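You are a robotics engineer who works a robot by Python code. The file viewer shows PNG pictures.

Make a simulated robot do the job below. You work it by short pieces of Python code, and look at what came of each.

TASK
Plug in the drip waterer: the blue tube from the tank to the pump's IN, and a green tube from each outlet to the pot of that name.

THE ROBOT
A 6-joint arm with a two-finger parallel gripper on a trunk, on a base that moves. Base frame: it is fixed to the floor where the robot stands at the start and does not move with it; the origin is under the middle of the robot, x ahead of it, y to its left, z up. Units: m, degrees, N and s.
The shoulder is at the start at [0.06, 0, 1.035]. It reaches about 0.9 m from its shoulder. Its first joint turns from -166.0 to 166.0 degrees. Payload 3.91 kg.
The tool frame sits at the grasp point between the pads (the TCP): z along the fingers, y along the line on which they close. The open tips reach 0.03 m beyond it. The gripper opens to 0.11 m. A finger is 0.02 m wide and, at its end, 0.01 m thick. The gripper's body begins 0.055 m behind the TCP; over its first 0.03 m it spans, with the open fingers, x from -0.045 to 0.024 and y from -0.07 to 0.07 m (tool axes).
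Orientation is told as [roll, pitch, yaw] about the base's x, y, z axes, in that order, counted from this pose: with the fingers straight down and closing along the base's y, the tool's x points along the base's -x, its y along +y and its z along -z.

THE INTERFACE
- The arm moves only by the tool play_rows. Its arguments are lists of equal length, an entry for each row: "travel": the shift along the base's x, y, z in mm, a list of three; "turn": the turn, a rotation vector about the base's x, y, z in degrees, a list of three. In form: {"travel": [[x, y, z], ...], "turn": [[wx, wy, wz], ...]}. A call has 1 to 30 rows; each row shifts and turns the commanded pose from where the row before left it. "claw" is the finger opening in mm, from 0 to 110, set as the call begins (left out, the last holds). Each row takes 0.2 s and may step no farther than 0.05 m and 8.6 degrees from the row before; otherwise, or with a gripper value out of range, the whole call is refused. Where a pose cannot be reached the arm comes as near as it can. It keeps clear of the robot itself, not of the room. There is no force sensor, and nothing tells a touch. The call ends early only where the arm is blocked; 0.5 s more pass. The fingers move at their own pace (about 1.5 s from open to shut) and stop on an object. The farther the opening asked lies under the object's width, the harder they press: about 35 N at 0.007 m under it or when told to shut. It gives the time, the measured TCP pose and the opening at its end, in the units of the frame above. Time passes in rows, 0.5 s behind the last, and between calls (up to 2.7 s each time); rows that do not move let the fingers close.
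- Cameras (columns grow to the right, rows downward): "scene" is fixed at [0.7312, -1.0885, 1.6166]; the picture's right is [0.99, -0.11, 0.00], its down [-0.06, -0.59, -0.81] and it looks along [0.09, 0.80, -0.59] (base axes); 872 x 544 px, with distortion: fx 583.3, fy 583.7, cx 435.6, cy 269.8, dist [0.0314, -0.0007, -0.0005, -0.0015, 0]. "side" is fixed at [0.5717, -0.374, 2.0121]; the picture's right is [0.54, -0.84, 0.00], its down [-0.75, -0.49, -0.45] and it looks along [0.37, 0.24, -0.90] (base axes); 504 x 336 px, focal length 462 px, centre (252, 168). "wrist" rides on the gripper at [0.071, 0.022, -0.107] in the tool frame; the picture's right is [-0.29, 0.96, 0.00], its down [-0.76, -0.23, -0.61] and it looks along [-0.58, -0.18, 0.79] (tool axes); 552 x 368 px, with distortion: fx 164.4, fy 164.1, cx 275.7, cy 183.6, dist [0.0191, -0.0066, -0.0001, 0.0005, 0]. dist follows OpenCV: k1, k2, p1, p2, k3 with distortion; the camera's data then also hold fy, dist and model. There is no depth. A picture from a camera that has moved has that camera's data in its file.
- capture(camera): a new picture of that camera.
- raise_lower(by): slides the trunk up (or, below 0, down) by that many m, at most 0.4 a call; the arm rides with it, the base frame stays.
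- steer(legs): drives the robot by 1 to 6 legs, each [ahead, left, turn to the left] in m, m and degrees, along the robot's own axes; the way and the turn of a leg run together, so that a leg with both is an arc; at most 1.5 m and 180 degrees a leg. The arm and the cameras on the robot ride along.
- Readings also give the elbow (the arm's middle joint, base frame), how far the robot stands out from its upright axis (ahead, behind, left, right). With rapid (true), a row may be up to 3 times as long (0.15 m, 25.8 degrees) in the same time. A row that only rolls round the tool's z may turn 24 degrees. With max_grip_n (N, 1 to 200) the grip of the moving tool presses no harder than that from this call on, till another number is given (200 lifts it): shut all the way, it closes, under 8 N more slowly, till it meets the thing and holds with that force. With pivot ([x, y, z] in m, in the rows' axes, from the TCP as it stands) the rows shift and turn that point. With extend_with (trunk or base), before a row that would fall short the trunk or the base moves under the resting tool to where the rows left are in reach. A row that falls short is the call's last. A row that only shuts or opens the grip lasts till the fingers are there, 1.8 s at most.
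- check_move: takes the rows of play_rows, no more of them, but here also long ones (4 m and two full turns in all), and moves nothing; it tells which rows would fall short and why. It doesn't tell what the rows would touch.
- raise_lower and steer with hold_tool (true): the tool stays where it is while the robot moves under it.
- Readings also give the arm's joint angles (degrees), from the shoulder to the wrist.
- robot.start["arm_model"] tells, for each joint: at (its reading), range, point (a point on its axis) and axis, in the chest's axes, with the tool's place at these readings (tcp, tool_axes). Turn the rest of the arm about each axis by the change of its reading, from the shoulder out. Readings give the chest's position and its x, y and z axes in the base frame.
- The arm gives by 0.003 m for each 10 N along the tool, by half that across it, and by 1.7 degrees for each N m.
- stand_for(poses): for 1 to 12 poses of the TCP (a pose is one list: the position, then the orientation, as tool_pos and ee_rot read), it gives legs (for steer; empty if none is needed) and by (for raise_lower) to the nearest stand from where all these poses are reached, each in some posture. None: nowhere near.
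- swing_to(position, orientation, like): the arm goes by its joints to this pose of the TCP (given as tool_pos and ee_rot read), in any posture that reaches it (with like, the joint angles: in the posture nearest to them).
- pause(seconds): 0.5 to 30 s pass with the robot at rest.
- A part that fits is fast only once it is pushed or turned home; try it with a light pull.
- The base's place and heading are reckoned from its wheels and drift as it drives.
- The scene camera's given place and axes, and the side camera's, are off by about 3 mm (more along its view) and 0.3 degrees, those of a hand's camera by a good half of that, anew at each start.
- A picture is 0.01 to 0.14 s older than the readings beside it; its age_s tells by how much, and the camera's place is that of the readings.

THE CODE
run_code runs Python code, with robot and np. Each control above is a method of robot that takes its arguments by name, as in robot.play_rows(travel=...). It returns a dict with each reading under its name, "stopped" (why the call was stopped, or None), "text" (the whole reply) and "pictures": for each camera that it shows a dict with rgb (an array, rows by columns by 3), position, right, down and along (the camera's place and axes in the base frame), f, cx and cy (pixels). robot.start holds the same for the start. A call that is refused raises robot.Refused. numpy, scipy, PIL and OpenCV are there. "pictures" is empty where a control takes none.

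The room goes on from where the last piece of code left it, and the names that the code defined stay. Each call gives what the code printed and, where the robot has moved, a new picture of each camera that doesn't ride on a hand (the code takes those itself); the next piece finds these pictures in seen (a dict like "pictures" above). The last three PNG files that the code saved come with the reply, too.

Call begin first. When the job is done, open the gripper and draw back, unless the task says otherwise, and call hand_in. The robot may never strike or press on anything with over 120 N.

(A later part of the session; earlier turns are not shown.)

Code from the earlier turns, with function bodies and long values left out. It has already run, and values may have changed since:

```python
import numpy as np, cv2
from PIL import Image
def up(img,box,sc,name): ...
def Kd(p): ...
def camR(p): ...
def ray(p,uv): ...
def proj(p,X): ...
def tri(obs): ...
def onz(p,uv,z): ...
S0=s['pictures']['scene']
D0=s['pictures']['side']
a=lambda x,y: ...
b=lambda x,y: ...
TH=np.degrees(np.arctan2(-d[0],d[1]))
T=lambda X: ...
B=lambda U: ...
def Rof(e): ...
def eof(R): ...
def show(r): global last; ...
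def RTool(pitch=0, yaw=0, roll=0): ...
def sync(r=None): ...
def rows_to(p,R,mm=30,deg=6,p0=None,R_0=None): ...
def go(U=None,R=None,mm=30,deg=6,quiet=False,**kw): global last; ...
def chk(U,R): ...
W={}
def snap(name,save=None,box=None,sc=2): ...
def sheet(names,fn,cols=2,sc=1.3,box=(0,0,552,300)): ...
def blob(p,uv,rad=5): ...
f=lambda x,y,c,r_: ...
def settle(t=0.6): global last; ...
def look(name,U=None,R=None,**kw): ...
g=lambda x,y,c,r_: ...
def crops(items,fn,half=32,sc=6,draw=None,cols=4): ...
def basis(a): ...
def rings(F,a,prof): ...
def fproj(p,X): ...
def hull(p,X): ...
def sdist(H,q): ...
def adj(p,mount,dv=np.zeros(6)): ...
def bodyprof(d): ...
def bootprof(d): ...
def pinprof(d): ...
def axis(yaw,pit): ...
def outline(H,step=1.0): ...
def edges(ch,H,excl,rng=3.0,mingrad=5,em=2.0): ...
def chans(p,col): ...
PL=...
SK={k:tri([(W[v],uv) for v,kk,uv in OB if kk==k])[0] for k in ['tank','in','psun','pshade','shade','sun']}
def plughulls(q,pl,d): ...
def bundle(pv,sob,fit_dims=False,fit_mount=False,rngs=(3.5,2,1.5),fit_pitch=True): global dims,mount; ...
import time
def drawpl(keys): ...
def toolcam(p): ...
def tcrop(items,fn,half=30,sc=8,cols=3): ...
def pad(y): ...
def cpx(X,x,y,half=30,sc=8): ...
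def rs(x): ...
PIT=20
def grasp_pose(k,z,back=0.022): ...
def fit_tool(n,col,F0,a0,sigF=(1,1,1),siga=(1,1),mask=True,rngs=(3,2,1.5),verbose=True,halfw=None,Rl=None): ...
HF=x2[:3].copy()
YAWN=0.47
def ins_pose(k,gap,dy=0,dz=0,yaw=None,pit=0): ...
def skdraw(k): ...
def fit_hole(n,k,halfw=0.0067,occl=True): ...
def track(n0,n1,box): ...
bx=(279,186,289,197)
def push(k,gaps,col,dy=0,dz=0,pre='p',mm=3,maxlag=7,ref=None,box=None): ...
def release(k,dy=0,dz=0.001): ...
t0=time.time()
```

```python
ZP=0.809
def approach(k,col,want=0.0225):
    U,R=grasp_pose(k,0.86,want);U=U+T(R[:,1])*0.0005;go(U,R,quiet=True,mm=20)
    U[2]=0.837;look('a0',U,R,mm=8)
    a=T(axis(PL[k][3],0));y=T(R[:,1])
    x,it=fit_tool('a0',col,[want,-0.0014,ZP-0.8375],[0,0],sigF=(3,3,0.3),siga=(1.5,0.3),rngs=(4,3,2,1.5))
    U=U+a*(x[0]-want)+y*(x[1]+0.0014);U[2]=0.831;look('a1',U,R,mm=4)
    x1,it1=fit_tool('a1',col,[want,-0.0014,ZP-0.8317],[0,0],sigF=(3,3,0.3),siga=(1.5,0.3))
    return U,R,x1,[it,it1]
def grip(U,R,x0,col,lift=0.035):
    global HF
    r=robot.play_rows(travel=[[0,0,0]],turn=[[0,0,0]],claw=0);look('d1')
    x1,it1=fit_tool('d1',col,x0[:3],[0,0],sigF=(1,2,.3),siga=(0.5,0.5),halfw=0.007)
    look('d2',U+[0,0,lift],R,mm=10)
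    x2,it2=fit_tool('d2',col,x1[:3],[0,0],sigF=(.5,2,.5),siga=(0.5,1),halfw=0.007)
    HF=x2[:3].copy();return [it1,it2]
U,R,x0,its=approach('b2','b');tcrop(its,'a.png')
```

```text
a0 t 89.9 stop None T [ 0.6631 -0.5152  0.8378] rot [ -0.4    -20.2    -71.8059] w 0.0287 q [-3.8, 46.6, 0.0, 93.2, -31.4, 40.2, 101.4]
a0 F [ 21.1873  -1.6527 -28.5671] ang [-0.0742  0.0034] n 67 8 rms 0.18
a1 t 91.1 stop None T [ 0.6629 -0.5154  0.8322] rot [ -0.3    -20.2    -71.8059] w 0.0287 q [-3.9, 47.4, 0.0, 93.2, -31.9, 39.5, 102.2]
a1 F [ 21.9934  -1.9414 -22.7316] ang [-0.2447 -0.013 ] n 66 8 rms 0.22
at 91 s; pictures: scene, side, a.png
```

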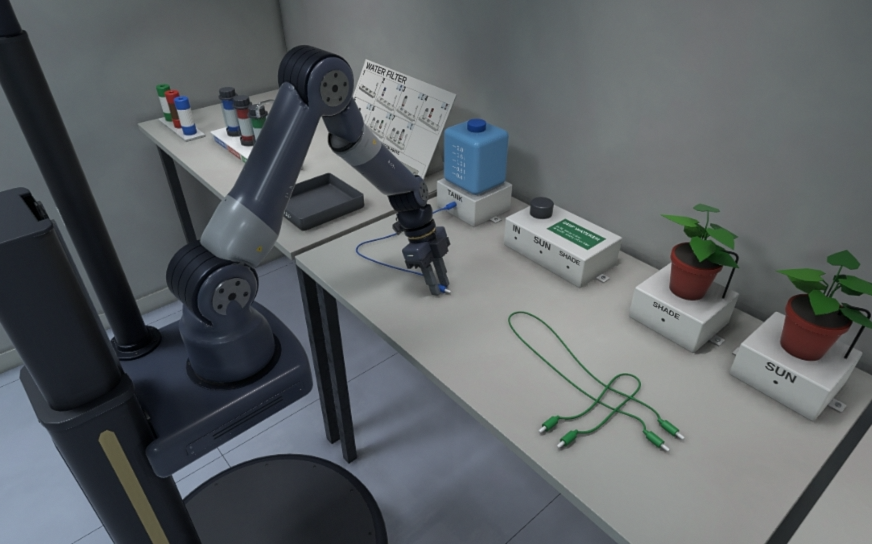

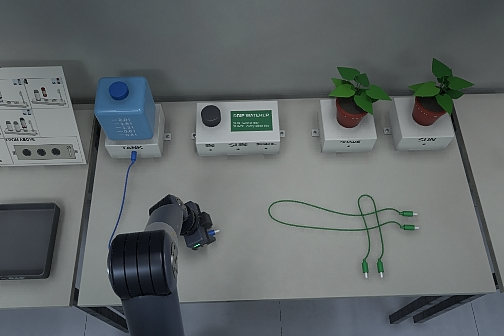

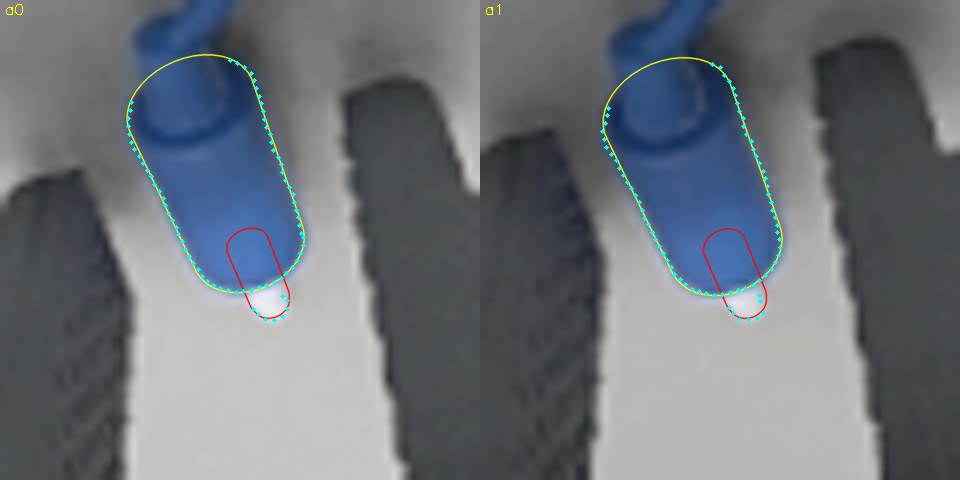

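```python
its=grip(U,R,x0,'b')
go([0.73,-0.52,0.875],RTool(PIT,-30),mm=20,deg=5)
U,R=ins_pose('in',0.06,0.006,0.005);go(U,R,mm=20,deg=5)
def align(k,col):
    its=[];off=np.zeros(3)
    U,R=ins_pose(k,0.025,0.0065,0);look('i0',U,R,mm=8);d0,it=fit_hole('i0',k);its.append(it)
    x,it=fit_tool('i0',col,HF,[0,0],sigF=(1,2,.3),siga=(0.5,1),halfw=0.007)
    e0=d0-[0,-0.0065,0]
    U,R=ins_pose(k,0.012,0.004+e0[1]*0.7,e0[2]*0.7);look('i1',U,R,mm=5);d1,it=fit_hole('i1',k);its.append(it)
    dy=e0[1]*0.7+(d1[1]+0.004)*0.7;dz=e0[2]*0.7+d1[2]*0.7
    U,R=ins_pose(k,0.006,dy,dz);look('i2',U,R,mm=4);d2,it=fit_hole('i2',k);its.append(it)
    print('dy,dz',dy*1000,dz*1000)
    return dy,dz,its
dy,dz,it2=align('in','b');tcrop(it2,'a.png',half=24,sc=10)
```

```text
d1 t 92.5 stop None T [ 0.6631 -0.5156  0.8319] rot [ -0.3    -20.2    -71.8059] w 0.0136 q [-3.9, 47.4, 0.0, 93.1, -31.9, 39.5, 102.2]
d1 F [ 22.0747  -1.4198 -22.7166] ang [ 0.072  -0.0026] n 35 3 rms 0.18
d2 t 94.3 stop None T [ 0.6619 -0.5152  0.8677] rot [ -0.4    -20.2    -71.8059] w 0.0136 q [-3.8, 42.8, 0.0, 93.0, -29.2, 43.7, 98.4]
d2 F [ 22.1323  -1.3381 -22.7614] ang [ 0.127 -0.279] n 35 2 rms 0.15
t 96.5 stop None T [ 0.731  -0.519   0.8751] rot [ -0.1    -20.1    -30.2059] w 0.0136 q [0.9, 44.5, 0.0, 87.4, -19.4, 32.1, 45.8]
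   err mm [0.9906 0.9906 0.1   ] deg [-0.1314 -0.0394 -0.2401]
t 98.3 stop None T [ 0.811  -0.5193  0.8702] rot [  0.1    -19.9      0.6941] w 0.0136 q [4.8, 53.3, 0.0, 70.8, 2.4, 35.9, -5.7]
   err mm [ 0.2751 -1.0211  1.6393] deg [0.093  0.1009 0.2583]
i0 t 100.2 stop None T [ 0.8461 -0.518   0.8648] rot [  0.     -19.9      0.4941] w 0.0136 q [4.5, 58.3, 0.0, 61.8, 1.9, 39.9, -4.8]
i0 hole-tip pred [25.1841 -6.2477 -0.5274] seen [25.1841 -6.2975 -0.0316] n 9
i0 F [ 22.0028  -1.2201 -22.8255] ang [ 0.0675 -0.176 ] n 35 2 rms 0.25
i1 t 101.8 stop None T [ 0.8585 -0.5188  0.8644] rot [  0.     -19.9      0.4941] w 0.0136 q [4.7, 60.1, 0.0, 58.0, 1.9, 41.9, -4.9]
i1 hole-tip pred [12.2436 -4.1116 -0.292 ] seen [12.2436 -3.5129 -0.4101] n 8
i2 t 103.1 stop None T [ 0.8659 -0.5231  0.8648] rot [  0.     -19.9      0.4941] w 0.0136 q [5.0, 61.1, 0.0, 56.0, 2.1, 43.0, -5.3]
few edges
i2 hole-tip pred [ 5.5181 -0.2731 -0.0988] seen [ 5.5181  0.5642 -0.59  ] n 2
dy,dz 0.4826979733918763 -0.30923908090547886
at 103 s; pictures: scene, side, a.png
```

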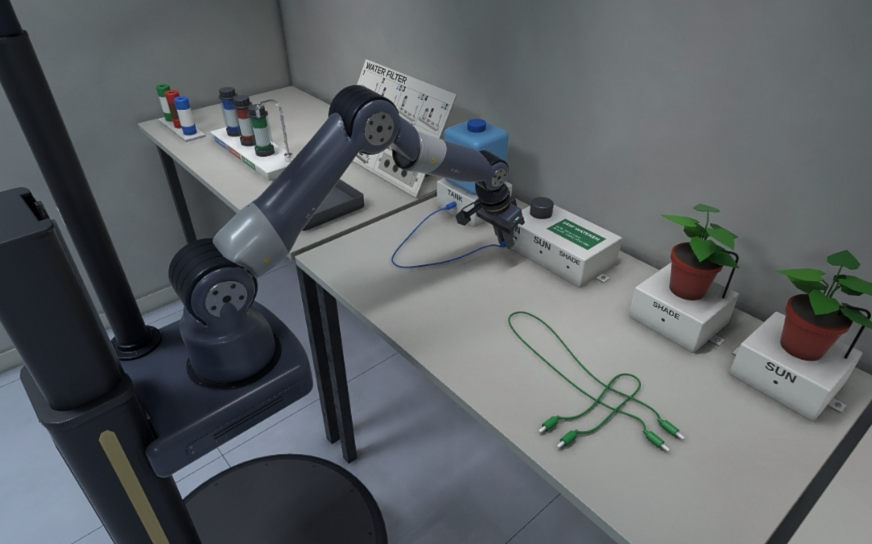

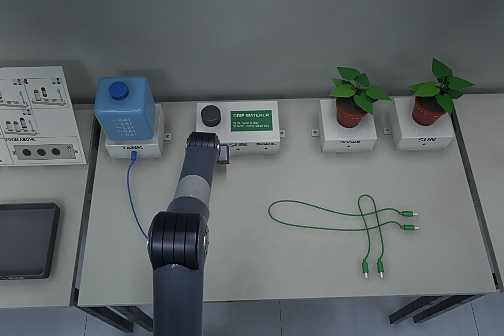

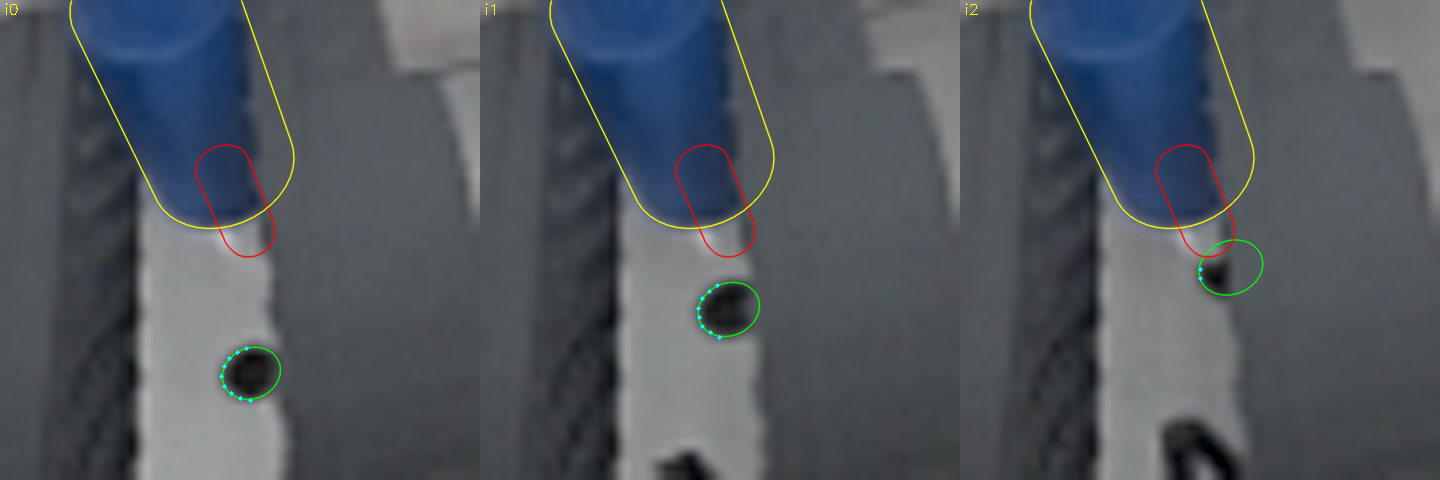

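```python
dy+=0.0006
its=push('in',[0,-4,-7],'b',dy,dz,maxlag=3)
bx=(279,188,288,198)
its+=push('in',[-12,-15,-17,-18.5,-20],'b',dy,dz,ref='p-7',box=bx,maxlag=6.5)
tcrop(its,'a.png',half=30,sc=6,cols=4)
```

```text
gap 0 lag [-0.4 -0.9  1.3] cam [-0.  -0.4  0.8] rot [-0.    0.1   0.02] w 0.0136 q [5.0, 61.9, 0.0, 54.2, 2.0, 43.8, -5.2] slip [-0.1  0.1 -0. ] [-0.1  0.1] 
gap -4 lag [ 0.4 -0.4  1.5] cam [-1.2  0.2  0.5] rot [0.   0.   0.02] w 0.0136 q [4.9, 62.6, 0.0, 52.8, 2.0, 44.7, -5.2] slip [-0.1  0.2 -0. ] [ 0.1 -0.4] 
gap -7 lag [-1.1 -0.3  1.9] cam [-1.3 -1.1  1. ] rot [-0.    0.1   0.02] w 0.0136 q [4.9, 63.0, 0.0, 52.1, 1.8, 45.1, -4.9] slip [-0.2  0.2 -0. ] [ 0.2 -0.3] 
gap -12 lag [-3.2 -1.3  1.9] cam [-2.4 -1.   1.5] rot [-0.1   0.5  -0.01] w 0.0136 q [4.8, 63.6, 0.0, 50.8, 1.7, 46.1, -4.8] slip [0.1 0.1 0. ] [ 0. -0.] [-0.8  -1.51]
gap -15 lag [-5.  -1.   1.4] cam [-4.3 -0.5  2.4] rot [-0.19  0.6   0.06] w 0.0136 q [4.8, 63.9, 0.0, 50.0, 1.7, 46.8, -4.7] slip [ 0.   0.1 -0. ] [ 0.1 -0.2] [-1.39 -2.44]
gap -17 lag [-3.7 -1.2  1.7] cam [-4.4 -0.5  2.2] rot [-0.19  0.5   0.06] w 0.0136 q [4.8, 64.3, 0.0, 49.1, 1.6, 47.1, -4.7] slip [ 0.1  0.1 -0. ] [ 0.1 -0.1] [-2.21 -3.99]
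gap -18.5 lag [-3.7 -0.1  1.1] cam [-3.9 -1.7  1.9] rot [-0.1   0.5   0.09] w 0.0136 q [4.8, 64.6, 0.0, 48.7, 1.7, 47.2, -4.7] slip [-0.2  0.  -0.1] [ 0.  -0.3] [-2.5  -4.42]
gap -20 lag [-5.2 -0.1  1.2] cam [-4.9 -1.1  2.5] rot [-0.01  0.7   0.12] w 0.0136 q [4.8, 64.7, 0.0, 48.4, 1.6, 47.6, -4.7] slip [-0.2  0.1 -0. ] [ 0.  -0.2] [-2.52 -4.44]
at 112 s; pictures: scene, side, a.png
```

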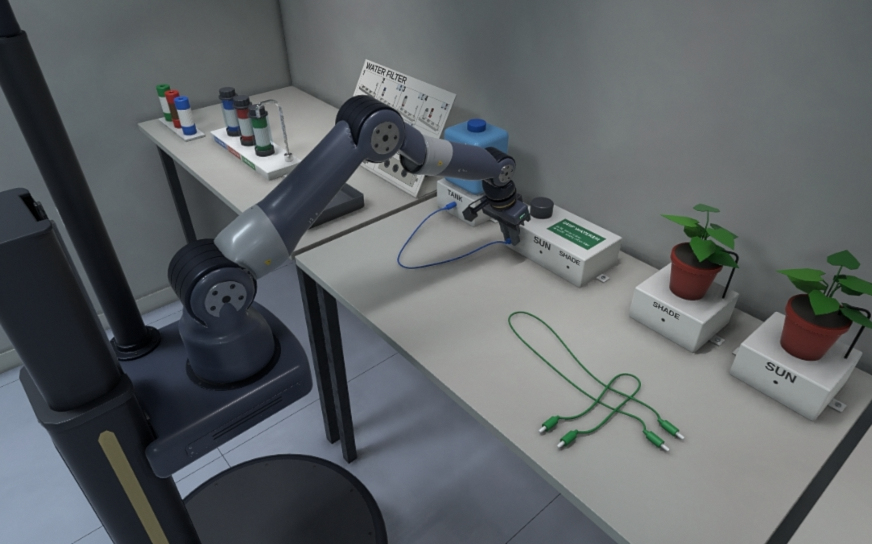

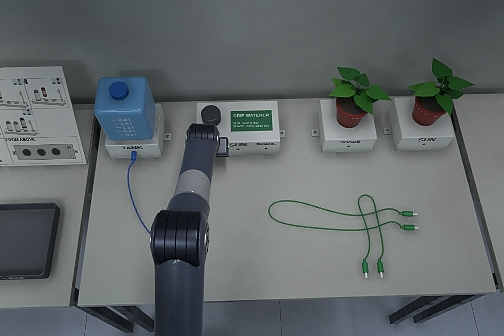

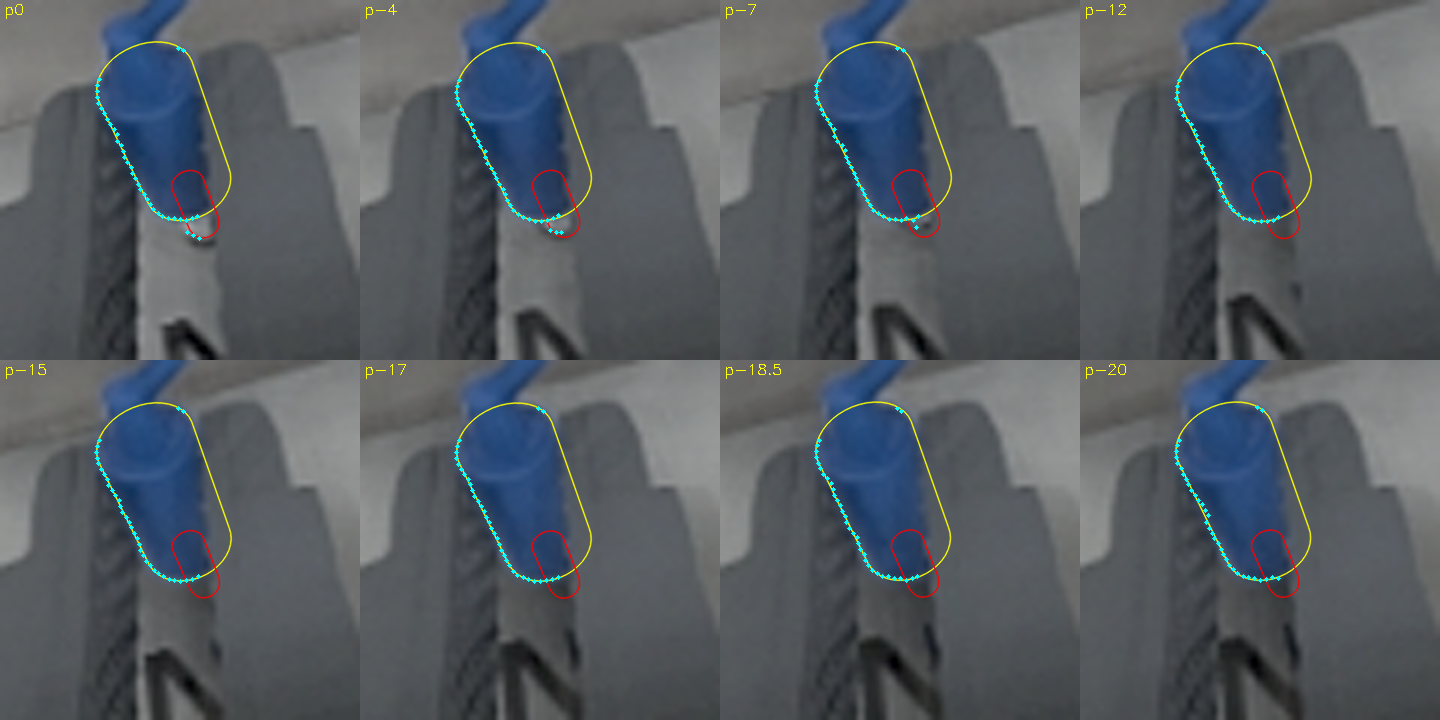

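```python
its=push('in',[-15,-13],'b',dy,dz+0.0005,ref='p-7',box=bx,pre='q')
def release(k,dy=0,dz=0,home=-0.0145):
    U,R=ins_pose(k,home-0.0035,dy,dz);go(U,R,mm=3,quiet=True)
    U,R=ins_pose(k,home,dy,dz+0.001);go(U,R,mm=3,quiet=True)
    r=robot.play_rows(travel=[[0,0,0]],turn=[[0,0,0]],claw=30);show(r);settle(0.5);snap('rel'+k)
    go(U+T(-R[:,2])*0.045+[-0.005,0,0],R,mm=10)
release('in',dy,dz)
look('c3',[0.83,-0.60,0.90],RTool(20,0),claw=100)
up(W['c3']['rgb'],(150,60,552,260),3.5,'a.png')
```

```text
gap -15 lag [-0.4  0.1  0.5] cam [-0.9 -0.3  0.6] rot [-0.19  0.2  -0.04] w 0.0136 q [4.8, 64.1, 0.0, 49.6, 1.6, 46.5, -4.6] slip [-0.2  0.1 -0. ] [ 0.1 -0.1] [-2.5  -4.32]
gap -13 lag [1.5 0.1 0.4] cam [-0.3  0.   0.2] rot [-0.09 -0.1   0.09] w 0.0136 q [4.8, 63.9, 0.0, 50.1, 1.8, 45.8, -4.8] slip [-0.   0.1 -0. ] [ 0.  -0.1] [-2.46 -4.23]
t 116.2 stop None T [ 0.8853 -0.5215  0.8659] rot [ -0.1    -20.2      0.3941] w 0.0294 q [4.7, 63.9, 0.0, 49.8, 1.6, 46.1, -4.6]
t 118.1 stop None T [ 0.8666 -0.5227  0.9075] rot [ -0.1    -20.1      0.3941] w 0.0294 q [4.8, 57.5, 0.0, 54.7, 1.6, 47.7, -4.6]
   err mm [1.694  0.0404 0.9623] deg [-0.0932 -0.1007 -0.1101]
c3 t 119.8 stop None T [ 0.8327 -0.5993  0.8996] rot [ -0.3    -19.8     -0.0059] w 0.0999 q [12.8, 54.4, 0.0, 62.3, 5.3, 43.8, -14.4]
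at 120 s; pictures: scene, side, a.png
```

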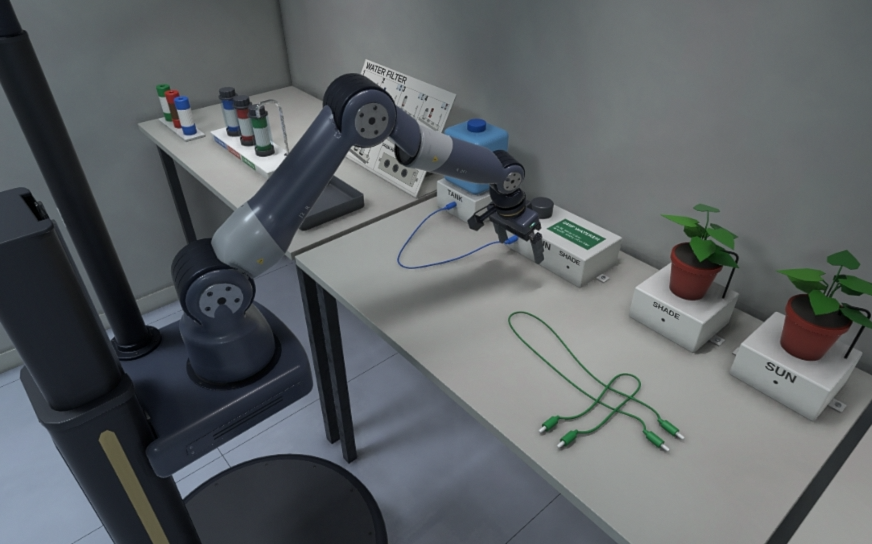

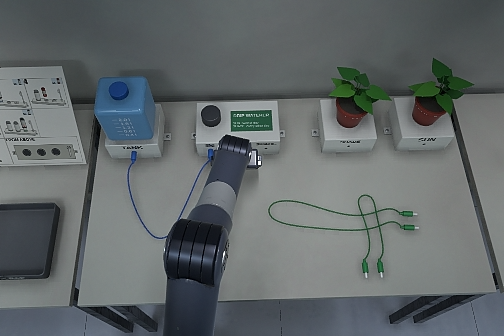

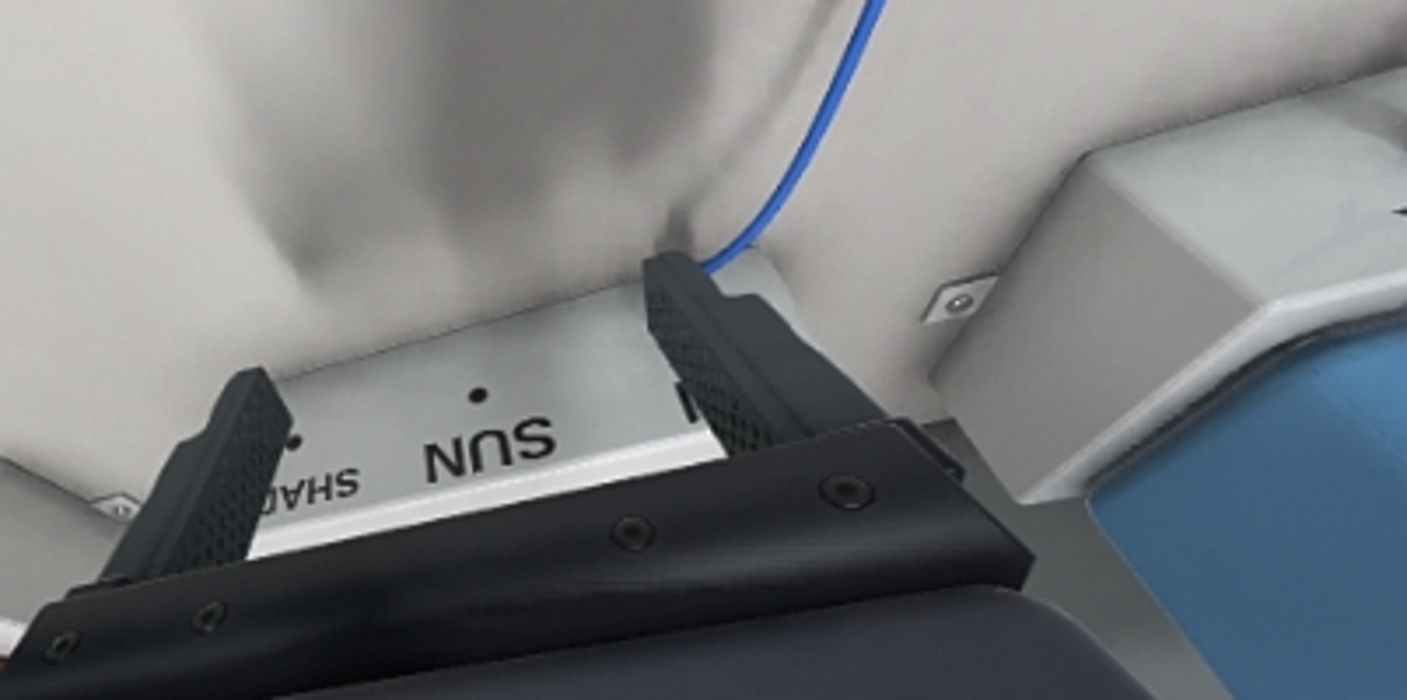

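```python
go([0.66,-0.60,0.98],RTool(20,0),claw=100)
r=robot.steer(legs=[[0.035,-0.31,-1.0]]);show(r);r=settle(1.0);show(r);print(T(np.r_[r['robot x, y, heading'][:2],0]),r['robot x, y, heading'],r['stands out'])
sync(r)
r=robot.play_rows(travel=[[0,0,0]],turn=[[0,0,0]]);show(r)
p=snap('o2','a.png',sc=2.5)
```

```text
t 122.3 stop None T [ 0.6594 -0.5999  0.9798] rot [ -0.2    -20.      -0.0059] w 0.0999 q [17.7, 25.6, 0.0, 96.3, 8.4, 39.1, -21.8]
   err mm [-0.6149  0.1282 -0.2   ] deg [-0.1879  0.     -0.0743]
t 124.5 stop None T [ 0.6987 -0.9204  0.9801] rot [ -0.3    -20.1     -0.7059] w 0.0999 q [17.6, 25.7, 0.0, 96.2, 8.4, 39.1, -21.7]
t 125.5 stop None T [ 0.6986 -0.9207  0.9801] rot [ -0.3    -20.1     -0.7059] w 0.0999 q [17.6, 25.7, 0.0, 96.2, 8.4, 39.1, -21.7]
[ 0.1891 -0.8037  0.    ] [0.6111, -0.5552, 35.1] [0.534, 0.296, 0.296, 0.296]
t 125.8 stop None T [ 0.6986 -0.9207  0.9801] rot [ -0.3    -20.1     -0.7059] w 0.0999 q [17.6, 25.7, 0.0, 96.2, 8.4, 39.1, -21.7]
at 126 s; pictures: scene, side, a.png
```

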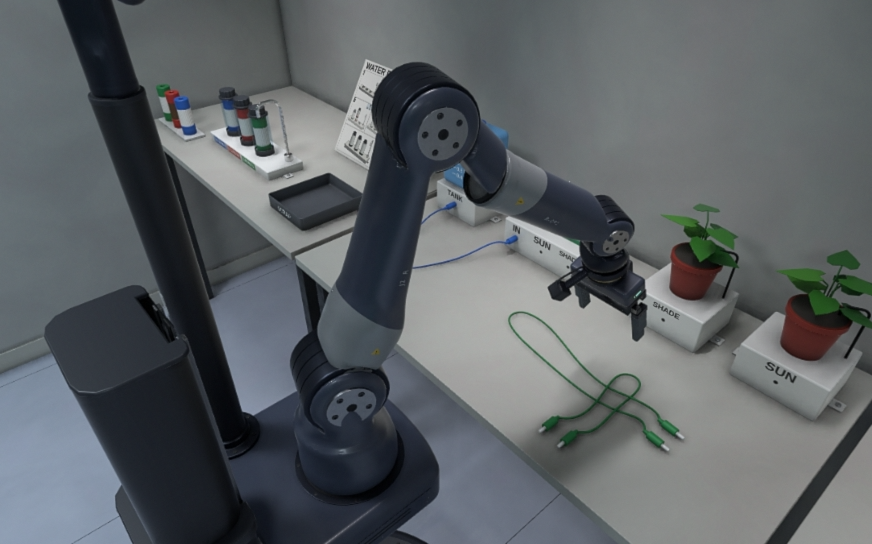

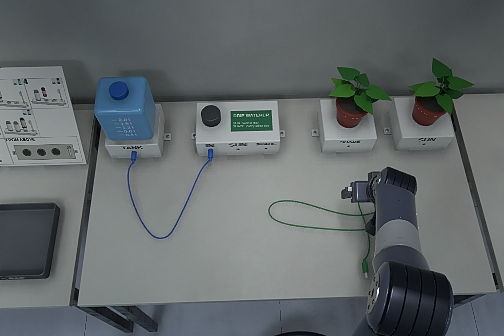

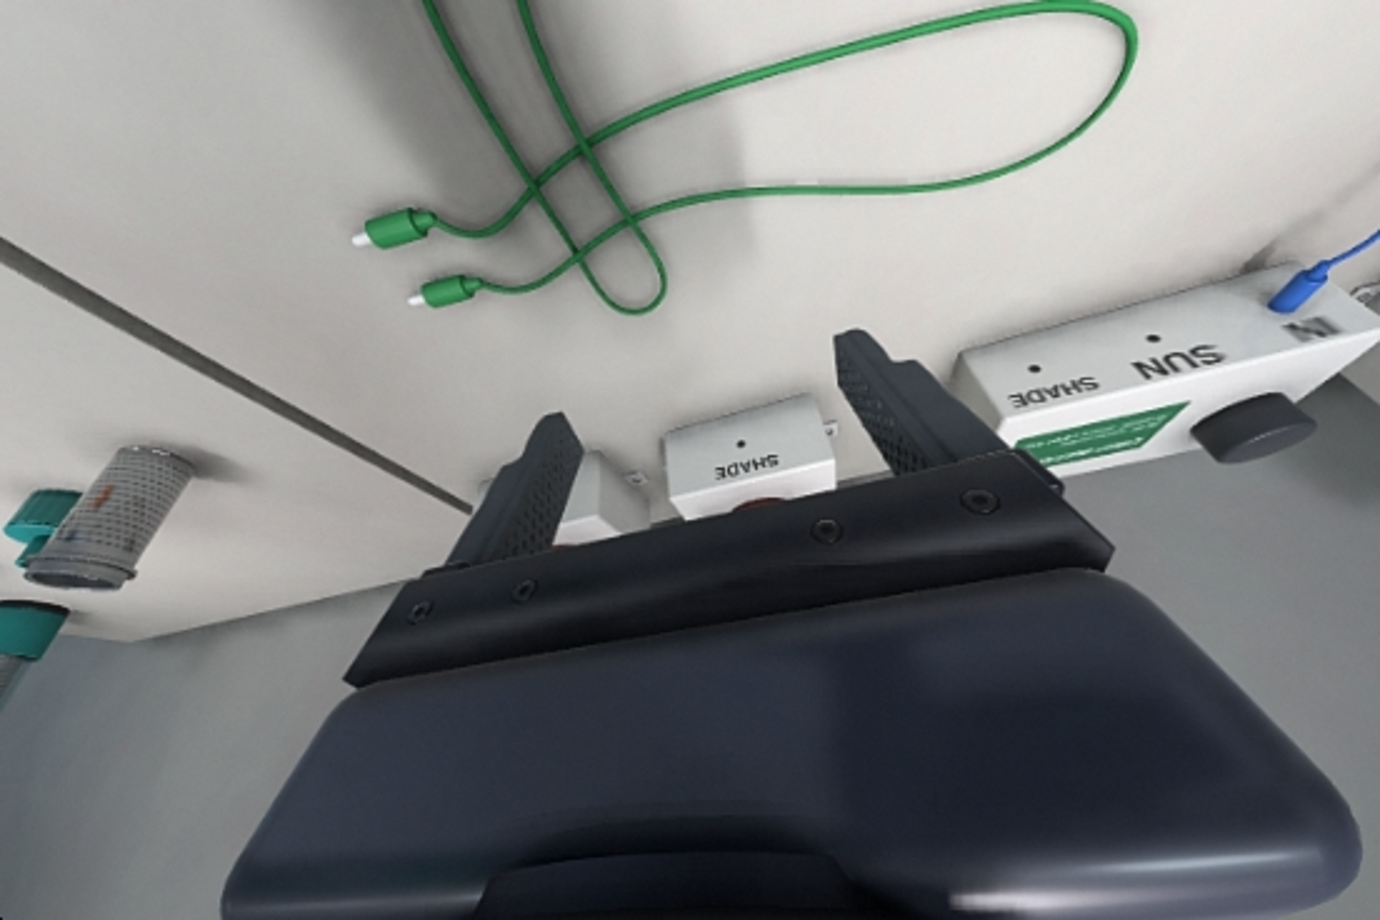

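```python
a=lambda x,y:(330+(x+.5)/2.5-.5,100+(y+.5)/2.5-.5)
for nm,(u,v) in {'leaf1':((925,405),(937,220)),'leaf2':((1215,537),(1172,222)),'leaf3':((828,288),(808,165)),'leaf4':((1116,430),(1060,167))}.items():
    X,e=tri([(S0,a(*u)),(D0,b(*v))]);print(nm,T(X),e)
look('w1',[0.72,-0.94,0.88],RTool(20,0))
look('w2',[0.81,-0.93,0.88],RTool(25,0))
look('w3',[0.80,-1.04,0.885],RTool(25,0))
look('w4',[0.81,-0.82,0.885],RTool(25,0))
look('w5',[0.82,-0.68,0.885],RTool(25,0))
sheet(['w1','w2','w3','w4','w5'],'a.png')
```

```text
leaf1 [ 0.9162 -0.9639  0.9984] [1.43, 1.43]
leaf2 [ 0.9022 -1.1627  1.0093] [2.14, 2.14]
leaf3 [ 0.9553 -0.8511  1.0305] [2.31, 2.31]
leaf4 [ 0.9571 -1.0739  1.0169] [2.66, 2.66]
w1 t 127.7 stop None T [ 0.7215 -0.9374  0.8807] rot [ -0.2    -19.9     -0.2059] w 0.0999 q [19.0, 39.8, 0.0, 95.4, 13.4, 26.3, -29.0]
w2 t 129.5 stop None T [ 0.8115 -0.9297  0.8796] rot [  0.     -24.7     -0.0059] w 0.0999 q [15.4, 48.1, 0.0, 80.6, 13.1, 27.9, -25.0]
w3 t 131.4 stop None T [ 0.8008 -1.0385  0.8859] rot [ -0.1    -24.7     -0.0059] w 0.0999 q [27.4, 51.0, 0.0, 73.3, 19.2, 34.7, -40.5]
w4 t 134.0 stop None T [ 0.811  -0.8207  0.8845] rot [  0.2    -25.2     -0.1059] w 0.0999 q [2.9, 45.9, 0.0, 84.1, 2.6, 25.1, -4.3]
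w5 t 136.6 stop None T [ 0.8206 -0.6793  0.8864] rot [  0.1    -24.9     -0.1059] w 0.0999 q [-13.4, 48.3, 0.0, 78.7, -11.8, 29.1, 23.3]
at 137 s; pictures: scene, side, a.png
```

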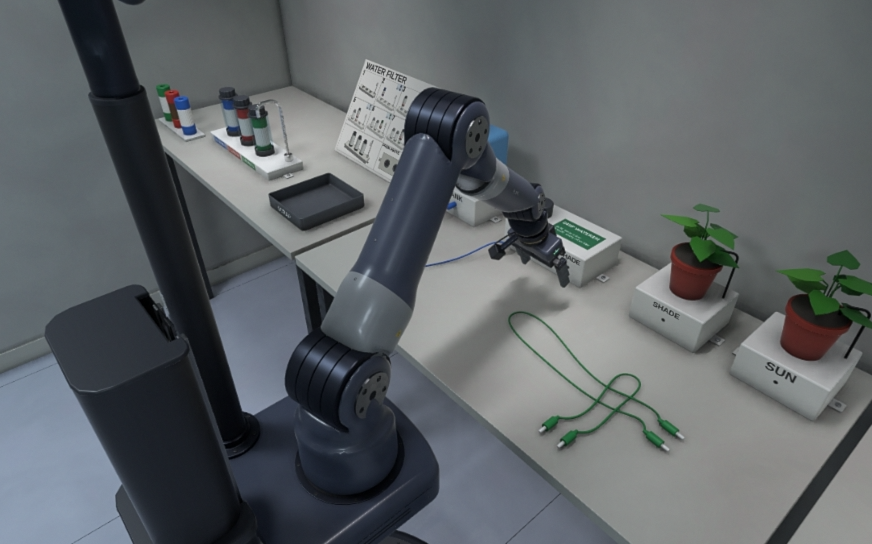

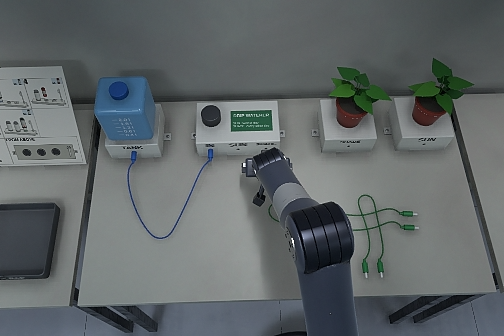

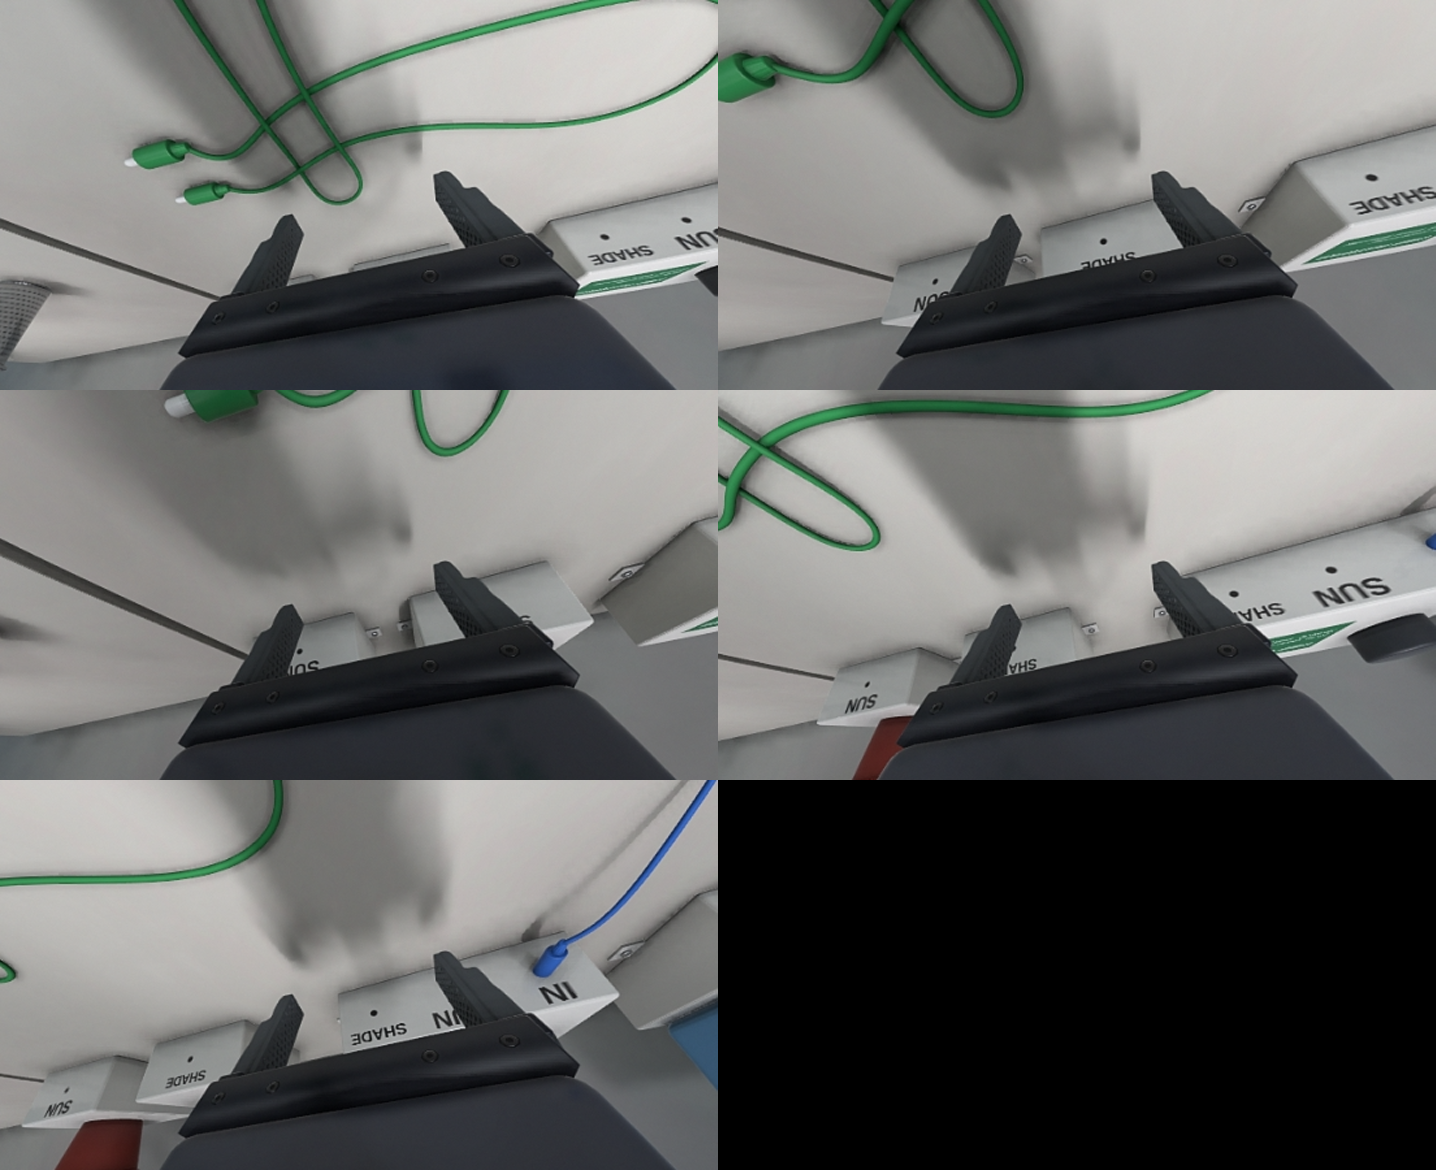

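```python
def gam(im,g=0.8): return (255*(im/255.)**g).astype(np.uint8)
up(gam(W['w1']['rgb']),(180,55,295,165),9,'a.png')
ims=[cv2.resize(gam(W['w2']['rgb'][0:60,100:180]),None,fx=8,fy=8,interpolation=cv2.INTER_CUBIC),cv2.resize(gam(W['w4']['rgb'][20:110,0:80]),None,fx=8,fy=16/3,interpolation=cv2.INTER_CUBIC)]
Image.fromarray(np.hstack(ims)).save('b.png')
obs=[('o2','shade',(741/2.5,443/2.5),4),('o2','pshade',(1034/2.5,369/2.5),5),('o2','psun',(1153/2.5,338/2.5),5),
('w1','pshade',f(604,236,0,0),5),('w1','psun',f(686,220,0,0),6),('w2','shade',f(1103,241,1,0),5),('w2','sun',f(934,281,1,0),4),('w2','pshade',f(1371,177,1,0),7),
('w3','sun',f(300,651,0,1),4),('w4','pshade',f(1233,594,1,1),6),('w4','psun',f(1331,569,1,1),6),('w4','sun',f(867,684,1,1),4),('w5','pshade',f(374,1013,0,2),5),('w5','shade',f(190,1058,0,2),4),('w5','sun',f(66,1089,0,2),4)]
OB2=[(v,k,blob(W[v],uv,rd)) for v,k,uv,rd in obs]
SK1={k:v.copy() for k,v in SK.items()}
bundle([],OB2,rngs=(1,))
for k in['psun','pshade','shade','sun']: print(k,T(SK[k]-SK1[k])*1000)
```

```text
rms edge 0.0 1 sock 0.05 dims [ 7.1431 25.3285  2.6752 14.1063] mount [-2.2576  0.6879 -0.0198] [0.0747 0.031  0.0578]
pshade [ 0.9095 -0.6852  0.8402]
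psun [ 0.9089 -0.6049  0.8402]
shade [ 0.9121 -0.926   0.8401]
sun [ 0.9138 -1.1458  0.8402]
psun [ 0.7953 -0.0609 -0.2417]
pshade [ 0.5974 -0.484  -0.1835]
shade [ 1.9553 -3.003  -0.9426]
sun [ 1.5323 -4.1614 -0.5573]
at 137 s; pictures: a.png, b.png
```

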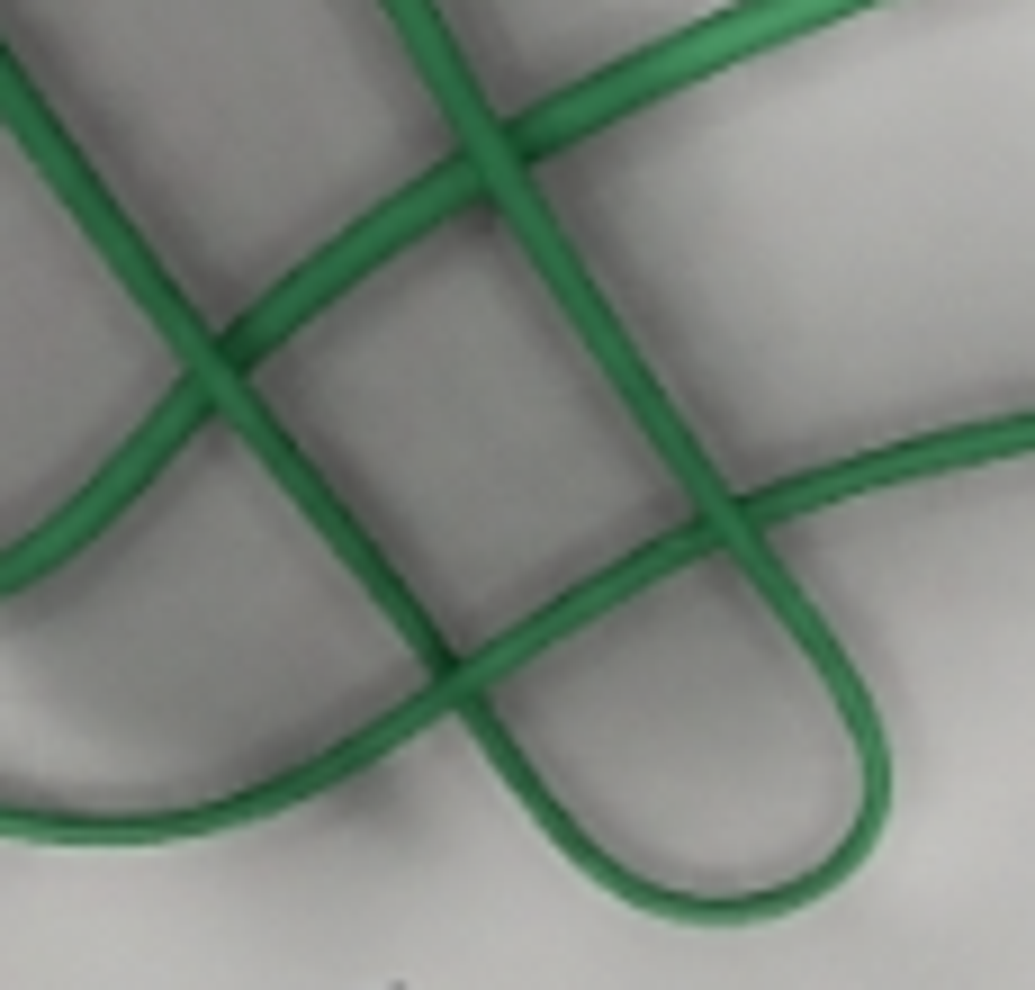

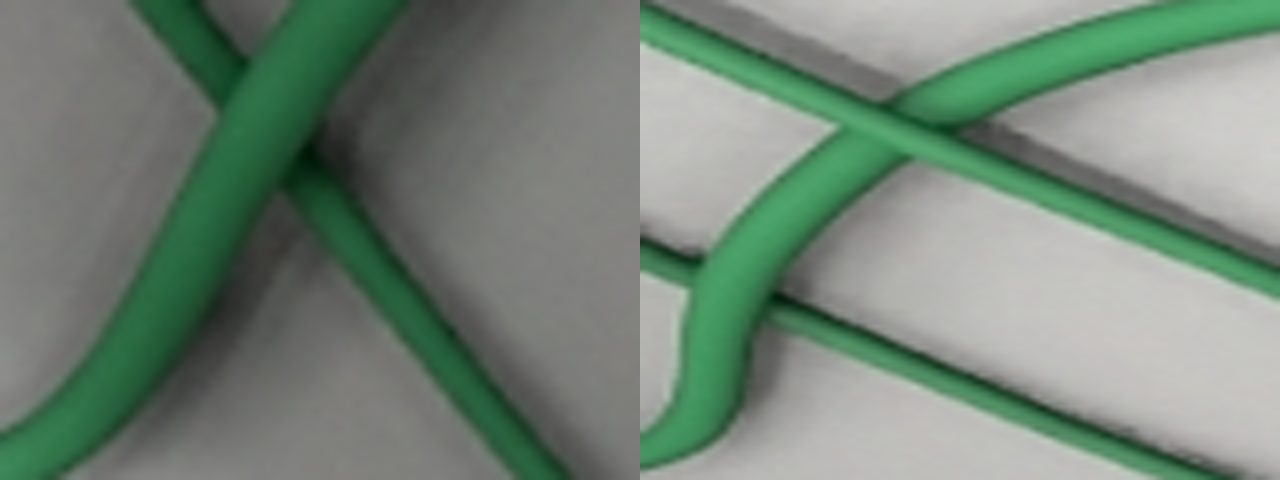

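```python
def drive(legs):
    r=robot.steer(legs=legs);r=settle(1.0);show(r);print('base',T(np.r_[r['robot x, y, heading'][:2],0]),r['robot x, y, heading'][2]-TH,r['stands out']);sync(r)
go([0.64,-0.68,0.95],RTool(20,0))
drive([[0.0,-0.275,0]])
look('x1',[0.81,-0.93,0.88],RTool(25,0))
look('x2',[0.80,-1.10,0.885],RTool(25,0))
look('x3',[0.80,-0.86,0.90],RTool(25,0))
look('x4',[0.63,-0.95,0.90],RTool(15,0))
sheet(['x1','x2','x3','x4'],'a.png')
print(robot.stand_for(poses=[list(B([0.57,-0.935,0.831]))+list(eof(RTool(20,179)))])['text'])
```

```text
t 139.1 stop None T [ 0.6425 -0.6802  0.9501] rot [  0.3    -19.9     -0.2059] w 0.0999 q [-19.7, 22.3, 0.0, 108.1, -12.7, 31.4, 30.3]
   err mm [ 2.4857 -0.2373  0.1   ] deg [ 0.2822  0.0995 -0.1035]
t 142.1 stop None T [ 0.6458 -0.9513  0.949 ] rot [  0.3    -20.      -0.0059] w 0.0999 q [-19.7, 22.3, 0.0, 108.1, -12.7, 31.4, 30.3]
base [ 0.1916 -1.0762  0.    ] 0.7941448131124318 [0.479, 0.296, 0.296, 0.296]
x1 t 144.4 stop None T [ 0.8092 -0.9298  0.8799] rot [  0.     -24.7     -0.0059] w 0.0999 q [-16.1, 48.1, 0.0, 80.6, -14.9, 28.3, 28.6]
x2 t 146.7 stop None T [ 0.7997 -1.1013  0.8847] rot [  0.     -24.7     -0.0059] w 0.0999 q [4.1, 44.1, 0.0, 87.5, 3.5, 23.7, -6.2]
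x3 t 150.0 stop None T [ 0.7999 -0.8609  0.8999] rot [ -0.1    -24.7     -0.0059] w 0.0999 q [-23.8, 47.8, 0.0, 76.6, -18.0, 34.2, 37.7]
x4 t 153.1 stop None T [ 0.6274 -0.9514  0.9005] rot [  0.     -15.1     -0.0059] w 0.0999 q [-20.0, 28.2, 0.0, 109.9, -11.2, 28.1, 29.9]
legs: []
by: 0.0
at 153 s; pictures: scene, side, a.png
```

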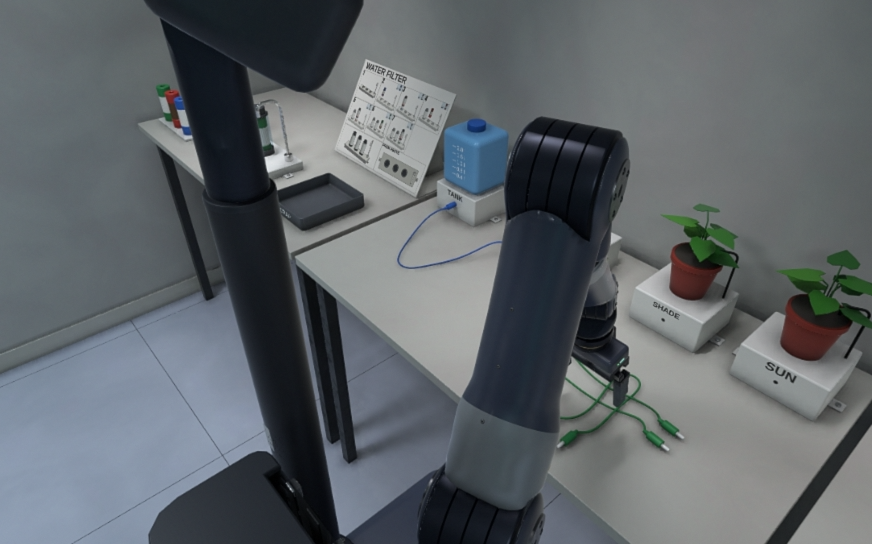

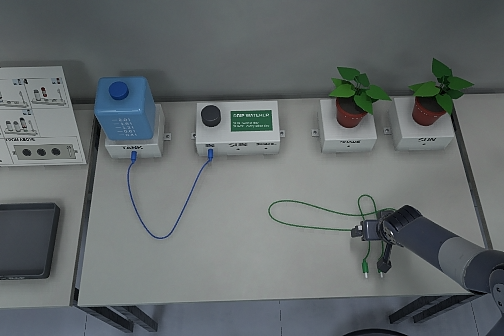

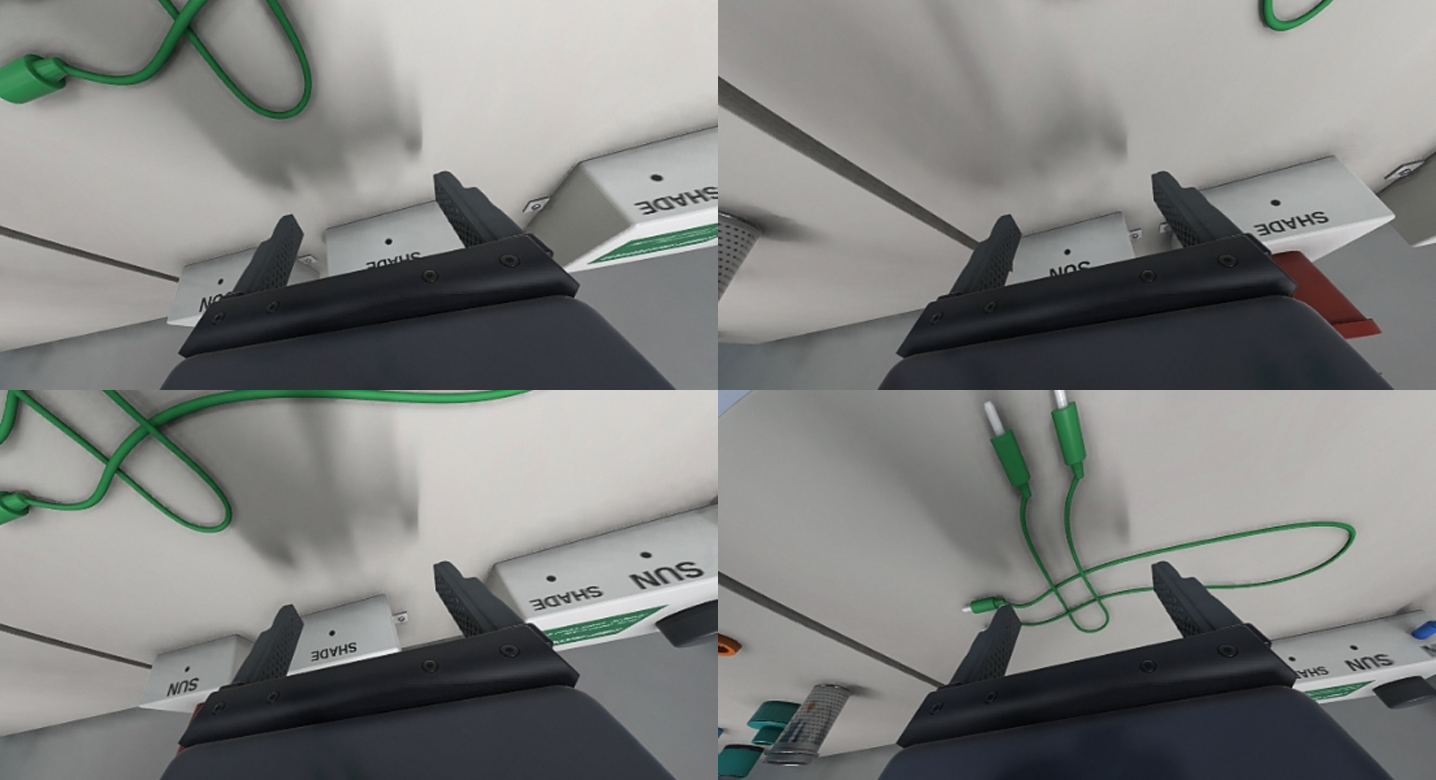

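```python
obs=[('x1','shade',f(388,241,0,0),5),('x1','pshade',f(656,177,0,0),7),('x2','sun',f(1067,251,1,0),5),('x2','shade',f(1275,202,1,0),6),
('x3','sun',f(187,669,0,1),4),('x3','shade',f(332,633,0,1),5),('x3','pshade',f(551,578,0,1),6),('x3','psun',f(645,554,0,1),6)]
OB3=[(v,k,blob(W[v],uv,rd)) for v,k,uv,rd in obs]
SK1={k:v.copy() for k,v in SK.items()}
bundle([],[o for o in OB3 if o[1]!='psun'],rngs=(1,))
for k in['pshade','shade','sun']: print(k,T(SK[k]-SK1[k])*1000)
look('y1',[0.57,-0.90,0.89],RTool(15,90),claw=28)
chk([0.54,-0.935,0.88],RTool(20,179))
```

```text
rms edge 0.0 1 sock 0.04 dims [ 7.1431 25.3285  2.6752 14.1063] mount [-2.2576  0.6879 -0.0198] [0.0747 0.031  0.0578]
pshade [ 0.9122 -0.68    0.8385]
shade [ 0.9104 -0.9232  0.8409]
sun [ 0.9128 -1.1432  0.8406]
pshade [ 2.7043  5.1519 -1.7135]
shade [-1.6885  2.7529  0.8011]
sun [-1.068   2.5855  0.4479]
y1 t 157.2 stop None T [ 0.5683 -0.9007  0.8913] rot [  0.1    -14.7     89.8941] w 0.0281 q [-20.1, 29.2, 0.0, 111.5, 23.7, 36.3, -87.9]
every row is in reach
at 157 s; pictures: scene, side
```

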